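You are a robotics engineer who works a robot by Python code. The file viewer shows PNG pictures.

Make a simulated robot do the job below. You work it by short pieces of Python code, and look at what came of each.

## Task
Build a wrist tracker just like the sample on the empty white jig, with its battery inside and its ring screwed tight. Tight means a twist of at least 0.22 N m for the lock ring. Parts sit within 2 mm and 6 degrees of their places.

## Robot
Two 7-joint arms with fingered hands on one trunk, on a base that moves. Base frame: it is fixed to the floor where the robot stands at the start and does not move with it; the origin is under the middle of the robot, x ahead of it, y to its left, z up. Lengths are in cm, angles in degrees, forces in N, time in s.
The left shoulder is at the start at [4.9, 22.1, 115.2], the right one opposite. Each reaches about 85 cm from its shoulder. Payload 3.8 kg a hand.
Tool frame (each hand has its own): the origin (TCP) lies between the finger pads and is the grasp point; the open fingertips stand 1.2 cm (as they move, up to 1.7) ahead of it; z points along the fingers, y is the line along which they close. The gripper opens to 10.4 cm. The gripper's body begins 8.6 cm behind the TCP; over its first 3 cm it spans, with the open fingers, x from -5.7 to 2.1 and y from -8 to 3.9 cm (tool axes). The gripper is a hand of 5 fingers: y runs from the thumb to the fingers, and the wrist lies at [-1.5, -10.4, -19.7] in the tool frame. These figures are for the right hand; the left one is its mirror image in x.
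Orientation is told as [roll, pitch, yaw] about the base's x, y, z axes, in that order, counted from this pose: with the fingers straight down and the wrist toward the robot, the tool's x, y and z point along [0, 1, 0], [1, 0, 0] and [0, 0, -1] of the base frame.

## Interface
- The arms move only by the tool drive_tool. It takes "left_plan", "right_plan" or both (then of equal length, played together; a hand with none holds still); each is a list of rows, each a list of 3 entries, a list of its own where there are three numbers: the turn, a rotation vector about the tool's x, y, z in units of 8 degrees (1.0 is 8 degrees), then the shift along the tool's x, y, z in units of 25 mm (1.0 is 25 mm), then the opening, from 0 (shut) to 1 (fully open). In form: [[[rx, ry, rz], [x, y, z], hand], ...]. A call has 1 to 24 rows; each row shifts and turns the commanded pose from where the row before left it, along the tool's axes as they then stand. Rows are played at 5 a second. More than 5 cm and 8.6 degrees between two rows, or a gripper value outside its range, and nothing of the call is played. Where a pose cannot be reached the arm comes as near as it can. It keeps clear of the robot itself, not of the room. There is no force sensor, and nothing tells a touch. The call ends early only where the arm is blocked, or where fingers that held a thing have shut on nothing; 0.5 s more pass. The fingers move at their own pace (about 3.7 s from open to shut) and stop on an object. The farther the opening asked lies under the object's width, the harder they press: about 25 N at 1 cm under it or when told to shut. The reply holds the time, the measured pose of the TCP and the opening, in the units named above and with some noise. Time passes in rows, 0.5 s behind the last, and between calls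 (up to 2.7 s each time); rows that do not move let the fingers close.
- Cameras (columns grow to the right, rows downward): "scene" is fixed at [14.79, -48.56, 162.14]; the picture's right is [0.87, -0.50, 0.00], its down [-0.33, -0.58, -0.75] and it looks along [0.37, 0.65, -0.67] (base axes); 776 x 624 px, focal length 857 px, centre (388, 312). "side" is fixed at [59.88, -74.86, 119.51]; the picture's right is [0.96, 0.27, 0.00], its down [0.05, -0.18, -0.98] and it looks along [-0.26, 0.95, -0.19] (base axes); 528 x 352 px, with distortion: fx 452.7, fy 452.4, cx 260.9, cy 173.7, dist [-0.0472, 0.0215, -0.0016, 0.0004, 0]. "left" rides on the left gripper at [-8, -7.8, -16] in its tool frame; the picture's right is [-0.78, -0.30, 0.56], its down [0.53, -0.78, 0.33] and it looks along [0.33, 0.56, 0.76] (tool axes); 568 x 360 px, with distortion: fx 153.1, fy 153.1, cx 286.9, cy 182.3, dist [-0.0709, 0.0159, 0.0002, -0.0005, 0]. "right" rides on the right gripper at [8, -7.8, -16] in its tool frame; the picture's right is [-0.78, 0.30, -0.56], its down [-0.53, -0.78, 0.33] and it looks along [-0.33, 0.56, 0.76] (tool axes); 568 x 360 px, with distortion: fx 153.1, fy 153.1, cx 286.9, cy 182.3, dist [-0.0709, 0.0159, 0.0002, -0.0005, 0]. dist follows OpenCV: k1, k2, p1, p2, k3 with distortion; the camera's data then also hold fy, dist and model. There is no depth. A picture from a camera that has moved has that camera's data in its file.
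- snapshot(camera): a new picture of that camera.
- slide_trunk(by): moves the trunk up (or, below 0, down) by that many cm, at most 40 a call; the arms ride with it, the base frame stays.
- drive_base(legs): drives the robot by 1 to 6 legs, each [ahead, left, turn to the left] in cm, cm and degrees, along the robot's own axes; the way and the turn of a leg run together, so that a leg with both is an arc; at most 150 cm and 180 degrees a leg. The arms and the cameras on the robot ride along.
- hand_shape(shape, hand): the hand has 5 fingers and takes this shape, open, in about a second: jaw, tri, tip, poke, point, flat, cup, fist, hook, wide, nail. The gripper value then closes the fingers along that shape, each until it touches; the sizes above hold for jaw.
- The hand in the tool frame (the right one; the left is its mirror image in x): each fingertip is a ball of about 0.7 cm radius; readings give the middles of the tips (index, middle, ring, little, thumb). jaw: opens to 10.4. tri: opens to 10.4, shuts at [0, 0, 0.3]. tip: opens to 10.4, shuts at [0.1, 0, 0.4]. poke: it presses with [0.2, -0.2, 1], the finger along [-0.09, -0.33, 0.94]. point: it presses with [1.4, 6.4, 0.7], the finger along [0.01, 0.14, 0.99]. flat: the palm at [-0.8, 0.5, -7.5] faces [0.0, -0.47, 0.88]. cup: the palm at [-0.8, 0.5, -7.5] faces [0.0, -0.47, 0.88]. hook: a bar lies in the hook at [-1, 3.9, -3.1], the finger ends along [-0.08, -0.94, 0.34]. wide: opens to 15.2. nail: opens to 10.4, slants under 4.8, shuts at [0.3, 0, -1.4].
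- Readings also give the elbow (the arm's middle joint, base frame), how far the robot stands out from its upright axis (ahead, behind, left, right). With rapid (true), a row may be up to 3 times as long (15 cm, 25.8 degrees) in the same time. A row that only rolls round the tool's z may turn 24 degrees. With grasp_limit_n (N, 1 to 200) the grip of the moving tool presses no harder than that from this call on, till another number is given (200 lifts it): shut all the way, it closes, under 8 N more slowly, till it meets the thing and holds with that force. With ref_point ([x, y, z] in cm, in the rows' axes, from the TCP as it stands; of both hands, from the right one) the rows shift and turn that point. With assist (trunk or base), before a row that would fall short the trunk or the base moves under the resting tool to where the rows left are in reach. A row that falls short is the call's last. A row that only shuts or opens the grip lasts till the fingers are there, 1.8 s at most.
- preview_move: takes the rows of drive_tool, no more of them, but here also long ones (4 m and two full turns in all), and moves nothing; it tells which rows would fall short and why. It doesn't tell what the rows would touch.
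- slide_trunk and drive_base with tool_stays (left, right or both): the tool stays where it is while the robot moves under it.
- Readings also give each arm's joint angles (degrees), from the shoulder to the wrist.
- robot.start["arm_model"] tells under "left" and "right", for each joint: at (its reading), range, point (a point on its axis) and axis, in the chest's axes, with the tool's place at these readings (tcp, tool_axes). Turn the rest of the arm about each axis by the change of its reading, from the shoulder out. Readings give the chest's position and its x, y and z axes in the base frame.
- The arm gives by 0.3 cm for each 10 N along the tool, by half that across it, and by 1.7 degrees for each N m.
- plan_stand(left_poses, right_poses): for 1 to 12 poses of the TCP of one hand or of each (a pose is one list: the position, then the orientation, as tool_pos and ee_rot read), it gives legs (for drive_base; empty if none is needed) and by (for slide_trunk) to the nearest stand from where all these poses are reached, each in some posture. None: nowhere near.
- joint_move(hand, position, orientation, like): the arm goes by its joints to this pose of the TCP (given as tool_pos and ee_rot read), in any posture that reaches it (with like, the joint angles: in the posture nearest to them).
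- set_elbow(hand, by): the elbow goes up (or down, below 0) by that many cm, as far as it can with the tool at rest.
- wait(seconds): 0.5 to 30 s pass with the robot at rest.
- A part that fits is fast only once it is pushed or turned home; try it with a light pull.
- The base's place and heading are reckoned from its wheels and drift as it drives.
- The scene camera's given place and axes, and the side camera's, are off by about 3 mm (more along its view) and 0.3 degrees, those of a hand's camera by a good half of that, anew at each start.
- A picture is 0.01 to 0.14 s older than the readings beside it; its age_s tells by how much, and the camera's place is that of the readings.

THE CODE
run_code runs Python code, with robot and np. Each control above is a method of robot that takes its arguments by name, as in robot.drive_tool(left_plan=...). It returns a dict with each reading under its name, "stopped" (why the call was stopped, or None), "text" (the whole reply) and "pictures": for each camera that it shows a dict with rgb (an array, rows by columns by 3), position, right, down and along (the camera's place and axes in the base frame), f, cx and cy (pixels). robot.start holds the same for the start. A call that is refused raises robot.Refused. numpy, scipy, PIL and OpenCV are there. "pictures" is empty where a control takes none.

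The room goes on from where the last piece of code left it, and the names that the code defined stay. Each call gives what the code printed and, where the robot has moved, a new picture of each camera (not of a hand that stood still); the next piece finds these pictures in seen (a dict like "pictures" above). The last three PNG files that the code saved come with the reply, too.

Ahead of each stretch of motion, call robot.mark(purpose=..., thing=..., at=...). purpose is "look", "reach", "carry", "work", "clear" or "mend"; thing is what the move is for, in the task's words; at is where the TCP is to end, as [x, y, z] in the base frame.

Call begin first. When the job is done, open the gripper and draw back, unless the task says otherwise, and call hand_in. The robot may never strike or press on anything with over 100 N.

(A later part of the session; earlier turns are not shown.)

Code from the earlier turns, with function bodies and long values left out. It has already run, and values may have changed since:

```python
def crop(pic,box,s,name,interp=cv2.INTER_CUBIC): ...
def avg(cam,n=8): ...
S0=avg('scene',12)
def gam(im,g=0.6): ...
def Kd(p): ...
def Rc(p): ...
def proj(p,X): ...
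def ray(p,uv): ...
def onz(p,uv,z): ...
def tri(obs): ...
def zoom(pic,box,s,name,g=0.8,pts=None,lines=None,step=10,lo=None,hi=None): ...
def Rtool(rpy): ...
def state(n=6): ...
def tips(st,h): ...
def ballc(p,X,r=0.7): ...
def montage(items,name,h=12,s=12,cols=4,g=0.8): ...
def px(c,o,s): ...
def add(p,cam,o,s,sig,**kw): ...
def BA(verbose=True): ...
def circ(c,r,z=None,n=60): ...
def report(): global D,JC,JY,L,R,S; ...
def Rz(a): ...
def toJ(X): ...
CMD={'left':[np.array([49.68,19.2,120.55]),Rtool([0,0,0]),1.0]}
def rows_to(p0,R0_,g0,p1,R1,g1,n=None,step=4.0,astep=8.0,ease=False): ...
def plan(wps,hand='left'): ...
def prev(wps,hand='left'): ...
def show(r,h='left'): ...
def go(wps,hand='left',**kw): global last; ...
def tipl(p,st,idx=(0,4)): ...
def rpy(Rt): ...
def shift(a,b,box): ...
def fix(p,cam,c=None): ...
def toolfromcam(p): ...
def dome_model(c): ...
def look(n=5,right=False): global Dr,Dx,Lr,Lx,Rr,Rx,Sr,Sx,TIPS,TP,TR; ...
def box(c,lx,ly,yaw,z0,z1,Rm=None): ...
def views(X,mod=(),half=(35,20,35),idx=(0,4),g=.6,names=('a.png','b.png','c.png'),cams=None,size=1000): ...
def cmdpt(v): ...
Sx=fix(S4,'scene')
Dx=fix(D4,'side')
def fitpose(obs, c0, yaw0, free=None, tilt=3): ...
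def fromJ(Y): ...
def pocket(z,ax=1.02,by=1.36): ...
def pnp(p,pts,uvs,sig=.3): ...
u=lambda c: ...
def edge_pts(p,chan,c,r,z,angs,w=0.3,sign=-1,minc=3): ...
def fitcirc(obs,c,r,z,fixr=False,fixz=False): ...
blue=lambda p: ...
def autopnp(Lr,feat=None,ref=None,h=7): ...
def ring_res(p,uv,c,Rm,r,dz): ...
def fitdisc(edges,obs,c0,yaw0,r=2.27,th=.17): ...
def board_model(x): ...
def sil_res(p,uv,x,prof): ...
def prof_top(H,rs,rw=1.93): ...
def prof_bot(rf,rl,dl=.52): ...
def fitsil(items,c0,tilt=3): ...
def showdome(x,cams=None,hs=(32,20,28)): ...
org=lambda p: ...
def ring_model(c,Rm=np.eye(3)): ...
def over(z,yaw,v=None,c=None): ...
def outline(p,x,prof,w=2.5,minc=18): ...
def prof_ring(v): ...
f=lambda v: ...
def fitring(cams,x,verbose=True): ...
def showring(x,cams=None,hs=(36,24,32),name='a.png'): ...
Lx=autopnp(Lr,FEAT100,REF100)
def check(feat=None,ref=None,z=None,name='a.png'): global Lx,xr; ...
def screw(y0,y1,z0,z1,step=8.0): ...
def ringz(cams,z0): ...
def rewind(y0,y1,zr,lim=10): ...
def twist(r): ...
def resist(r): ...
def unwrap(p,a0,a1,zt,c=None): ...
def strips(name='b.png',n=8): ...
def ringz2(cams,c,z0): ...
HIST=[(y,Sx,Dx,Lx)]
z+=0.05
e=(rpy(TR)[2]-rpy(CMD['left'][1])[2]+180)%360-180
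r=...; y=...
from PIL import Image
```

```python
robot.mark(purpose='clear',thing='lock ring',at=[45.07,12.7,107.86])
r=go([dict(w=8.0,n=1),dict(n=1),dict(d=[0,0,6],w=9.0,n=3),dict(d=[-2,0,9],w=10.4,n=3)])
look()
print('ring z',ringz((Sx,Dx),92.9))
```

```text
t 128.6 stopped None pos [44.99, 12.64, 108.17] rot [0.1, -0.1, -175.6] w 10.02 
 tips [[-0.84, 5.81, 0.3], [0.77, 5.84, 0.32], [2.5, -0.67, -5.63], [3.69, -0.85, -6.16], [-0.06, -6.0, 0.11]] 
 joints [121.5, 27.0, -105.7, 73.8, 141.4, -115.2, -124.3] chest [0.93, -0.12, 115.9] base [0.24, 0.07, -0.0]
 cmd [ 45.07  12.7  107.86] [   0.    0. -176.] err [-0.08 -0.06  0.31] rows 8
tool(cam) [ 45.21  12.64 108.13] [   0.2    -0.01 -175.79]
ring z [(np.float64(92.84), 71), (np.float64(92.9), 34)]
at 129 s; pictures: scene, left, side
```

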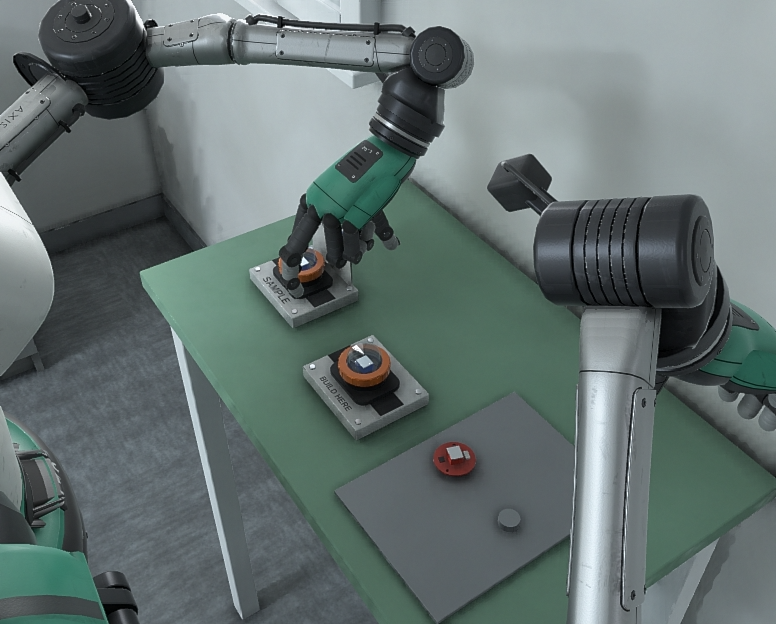

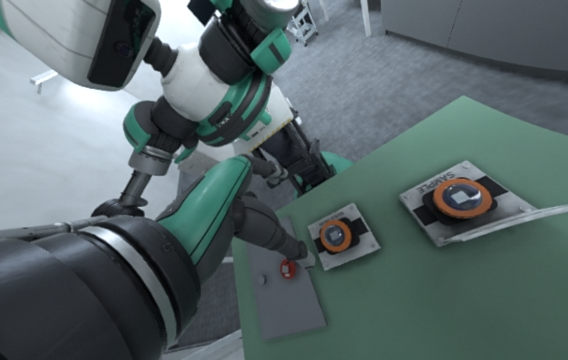

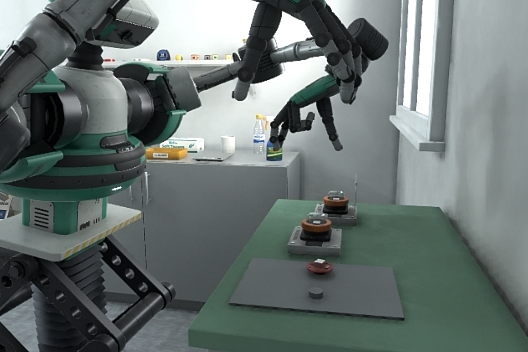

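```python
look(10)
x=fitring((Sx,Dx,Lx),np.r_[JC[:2],92.87,0,0])
a=zoom(Sx,(325,325,405,405),7,None); b=zoom(S0,(262,225,342,305),7,None)
Image.fromarray(np.hstack([a,b])).save('/tmp/a.png')
zoom(Dx,(280,180,370,260),9,'/tmp/b.png')
a=zoom(Sx,(230,190,580,620),1.6,None,step=50); b=zoom(S0,(230,190,580,620),1.6,None,step=50)
Image.fromarray(np.hstack([a,b])).save('/tmp/c.png')
for nme,bx in dict(red=(430,440,480,480),jig=(310,385,370,435),sample=(250,295,320,328)).items():
    print(nme,shift(S0['rgb'],Sx['rgb'],bx))
```

```text
tool(cam) [ 45.21  12.64 108.13] [   0.2    -0.01 -175.79]
ring [47.26 12.54 92.89  1.69 -0.53] sd [0.01 0.02 0.02 0.42 0.43] offset [-0.05 -0.05] n [72, 34, 49] med 0.89
red [-0.02 -0.02]
jig [-0.19  0.24]
sample [-0.07 -0.08]
at 129 s; pictures: a.png, b.png, c.png
```

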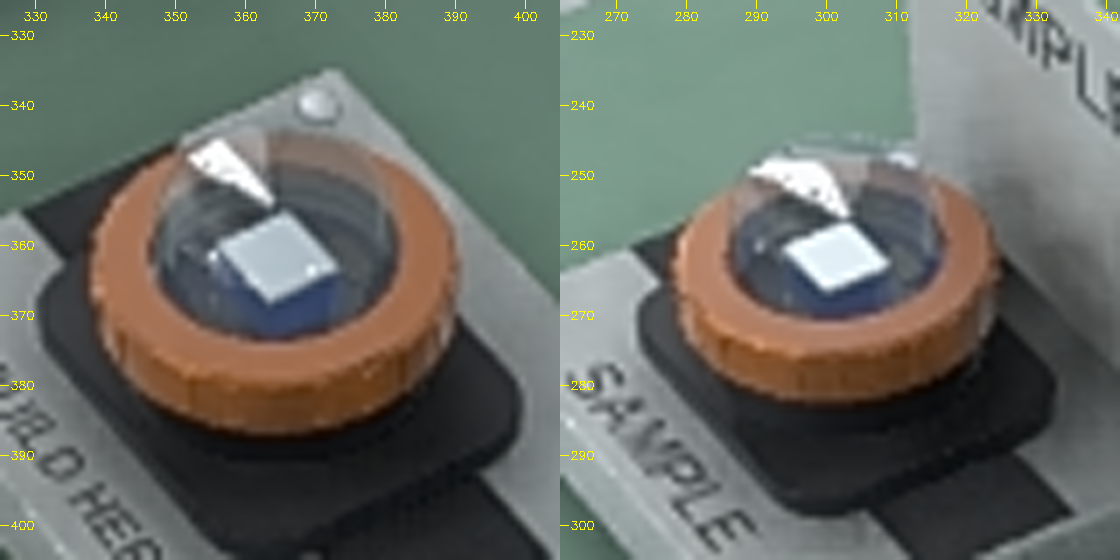

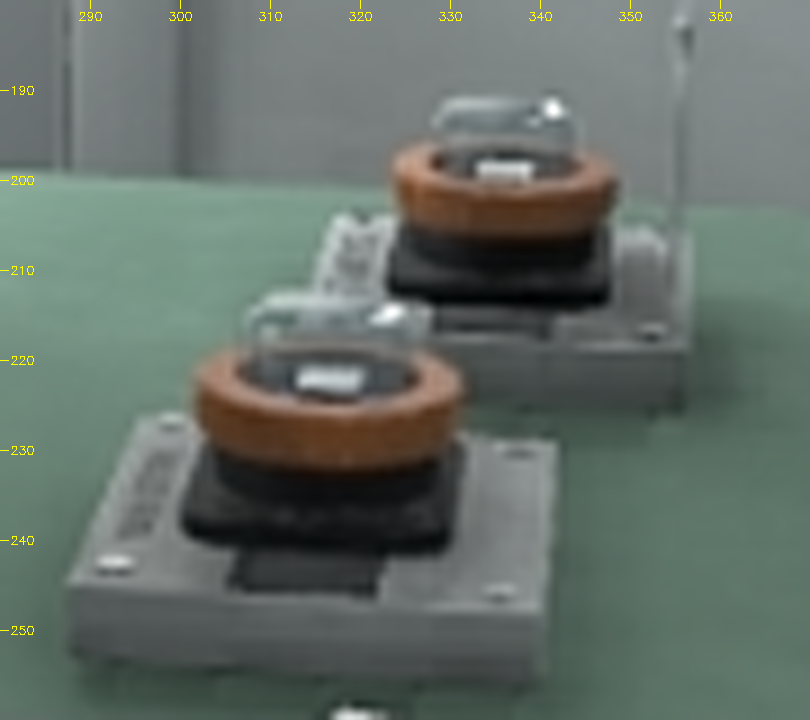

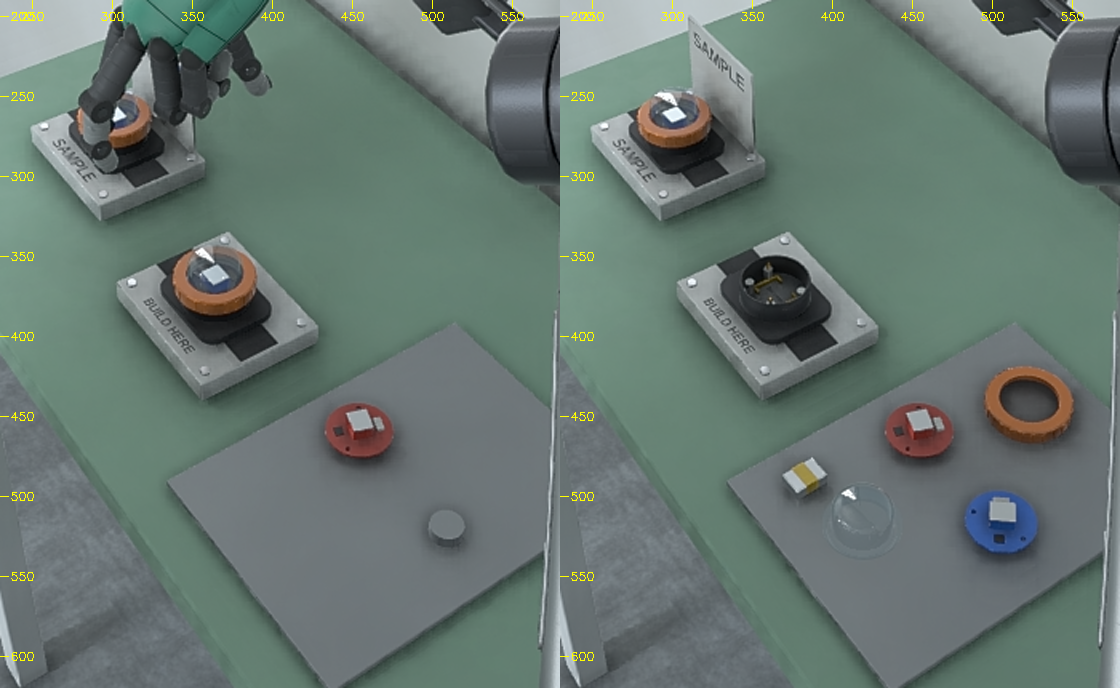

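Request:
hand_in()

```text
Handed in.
```

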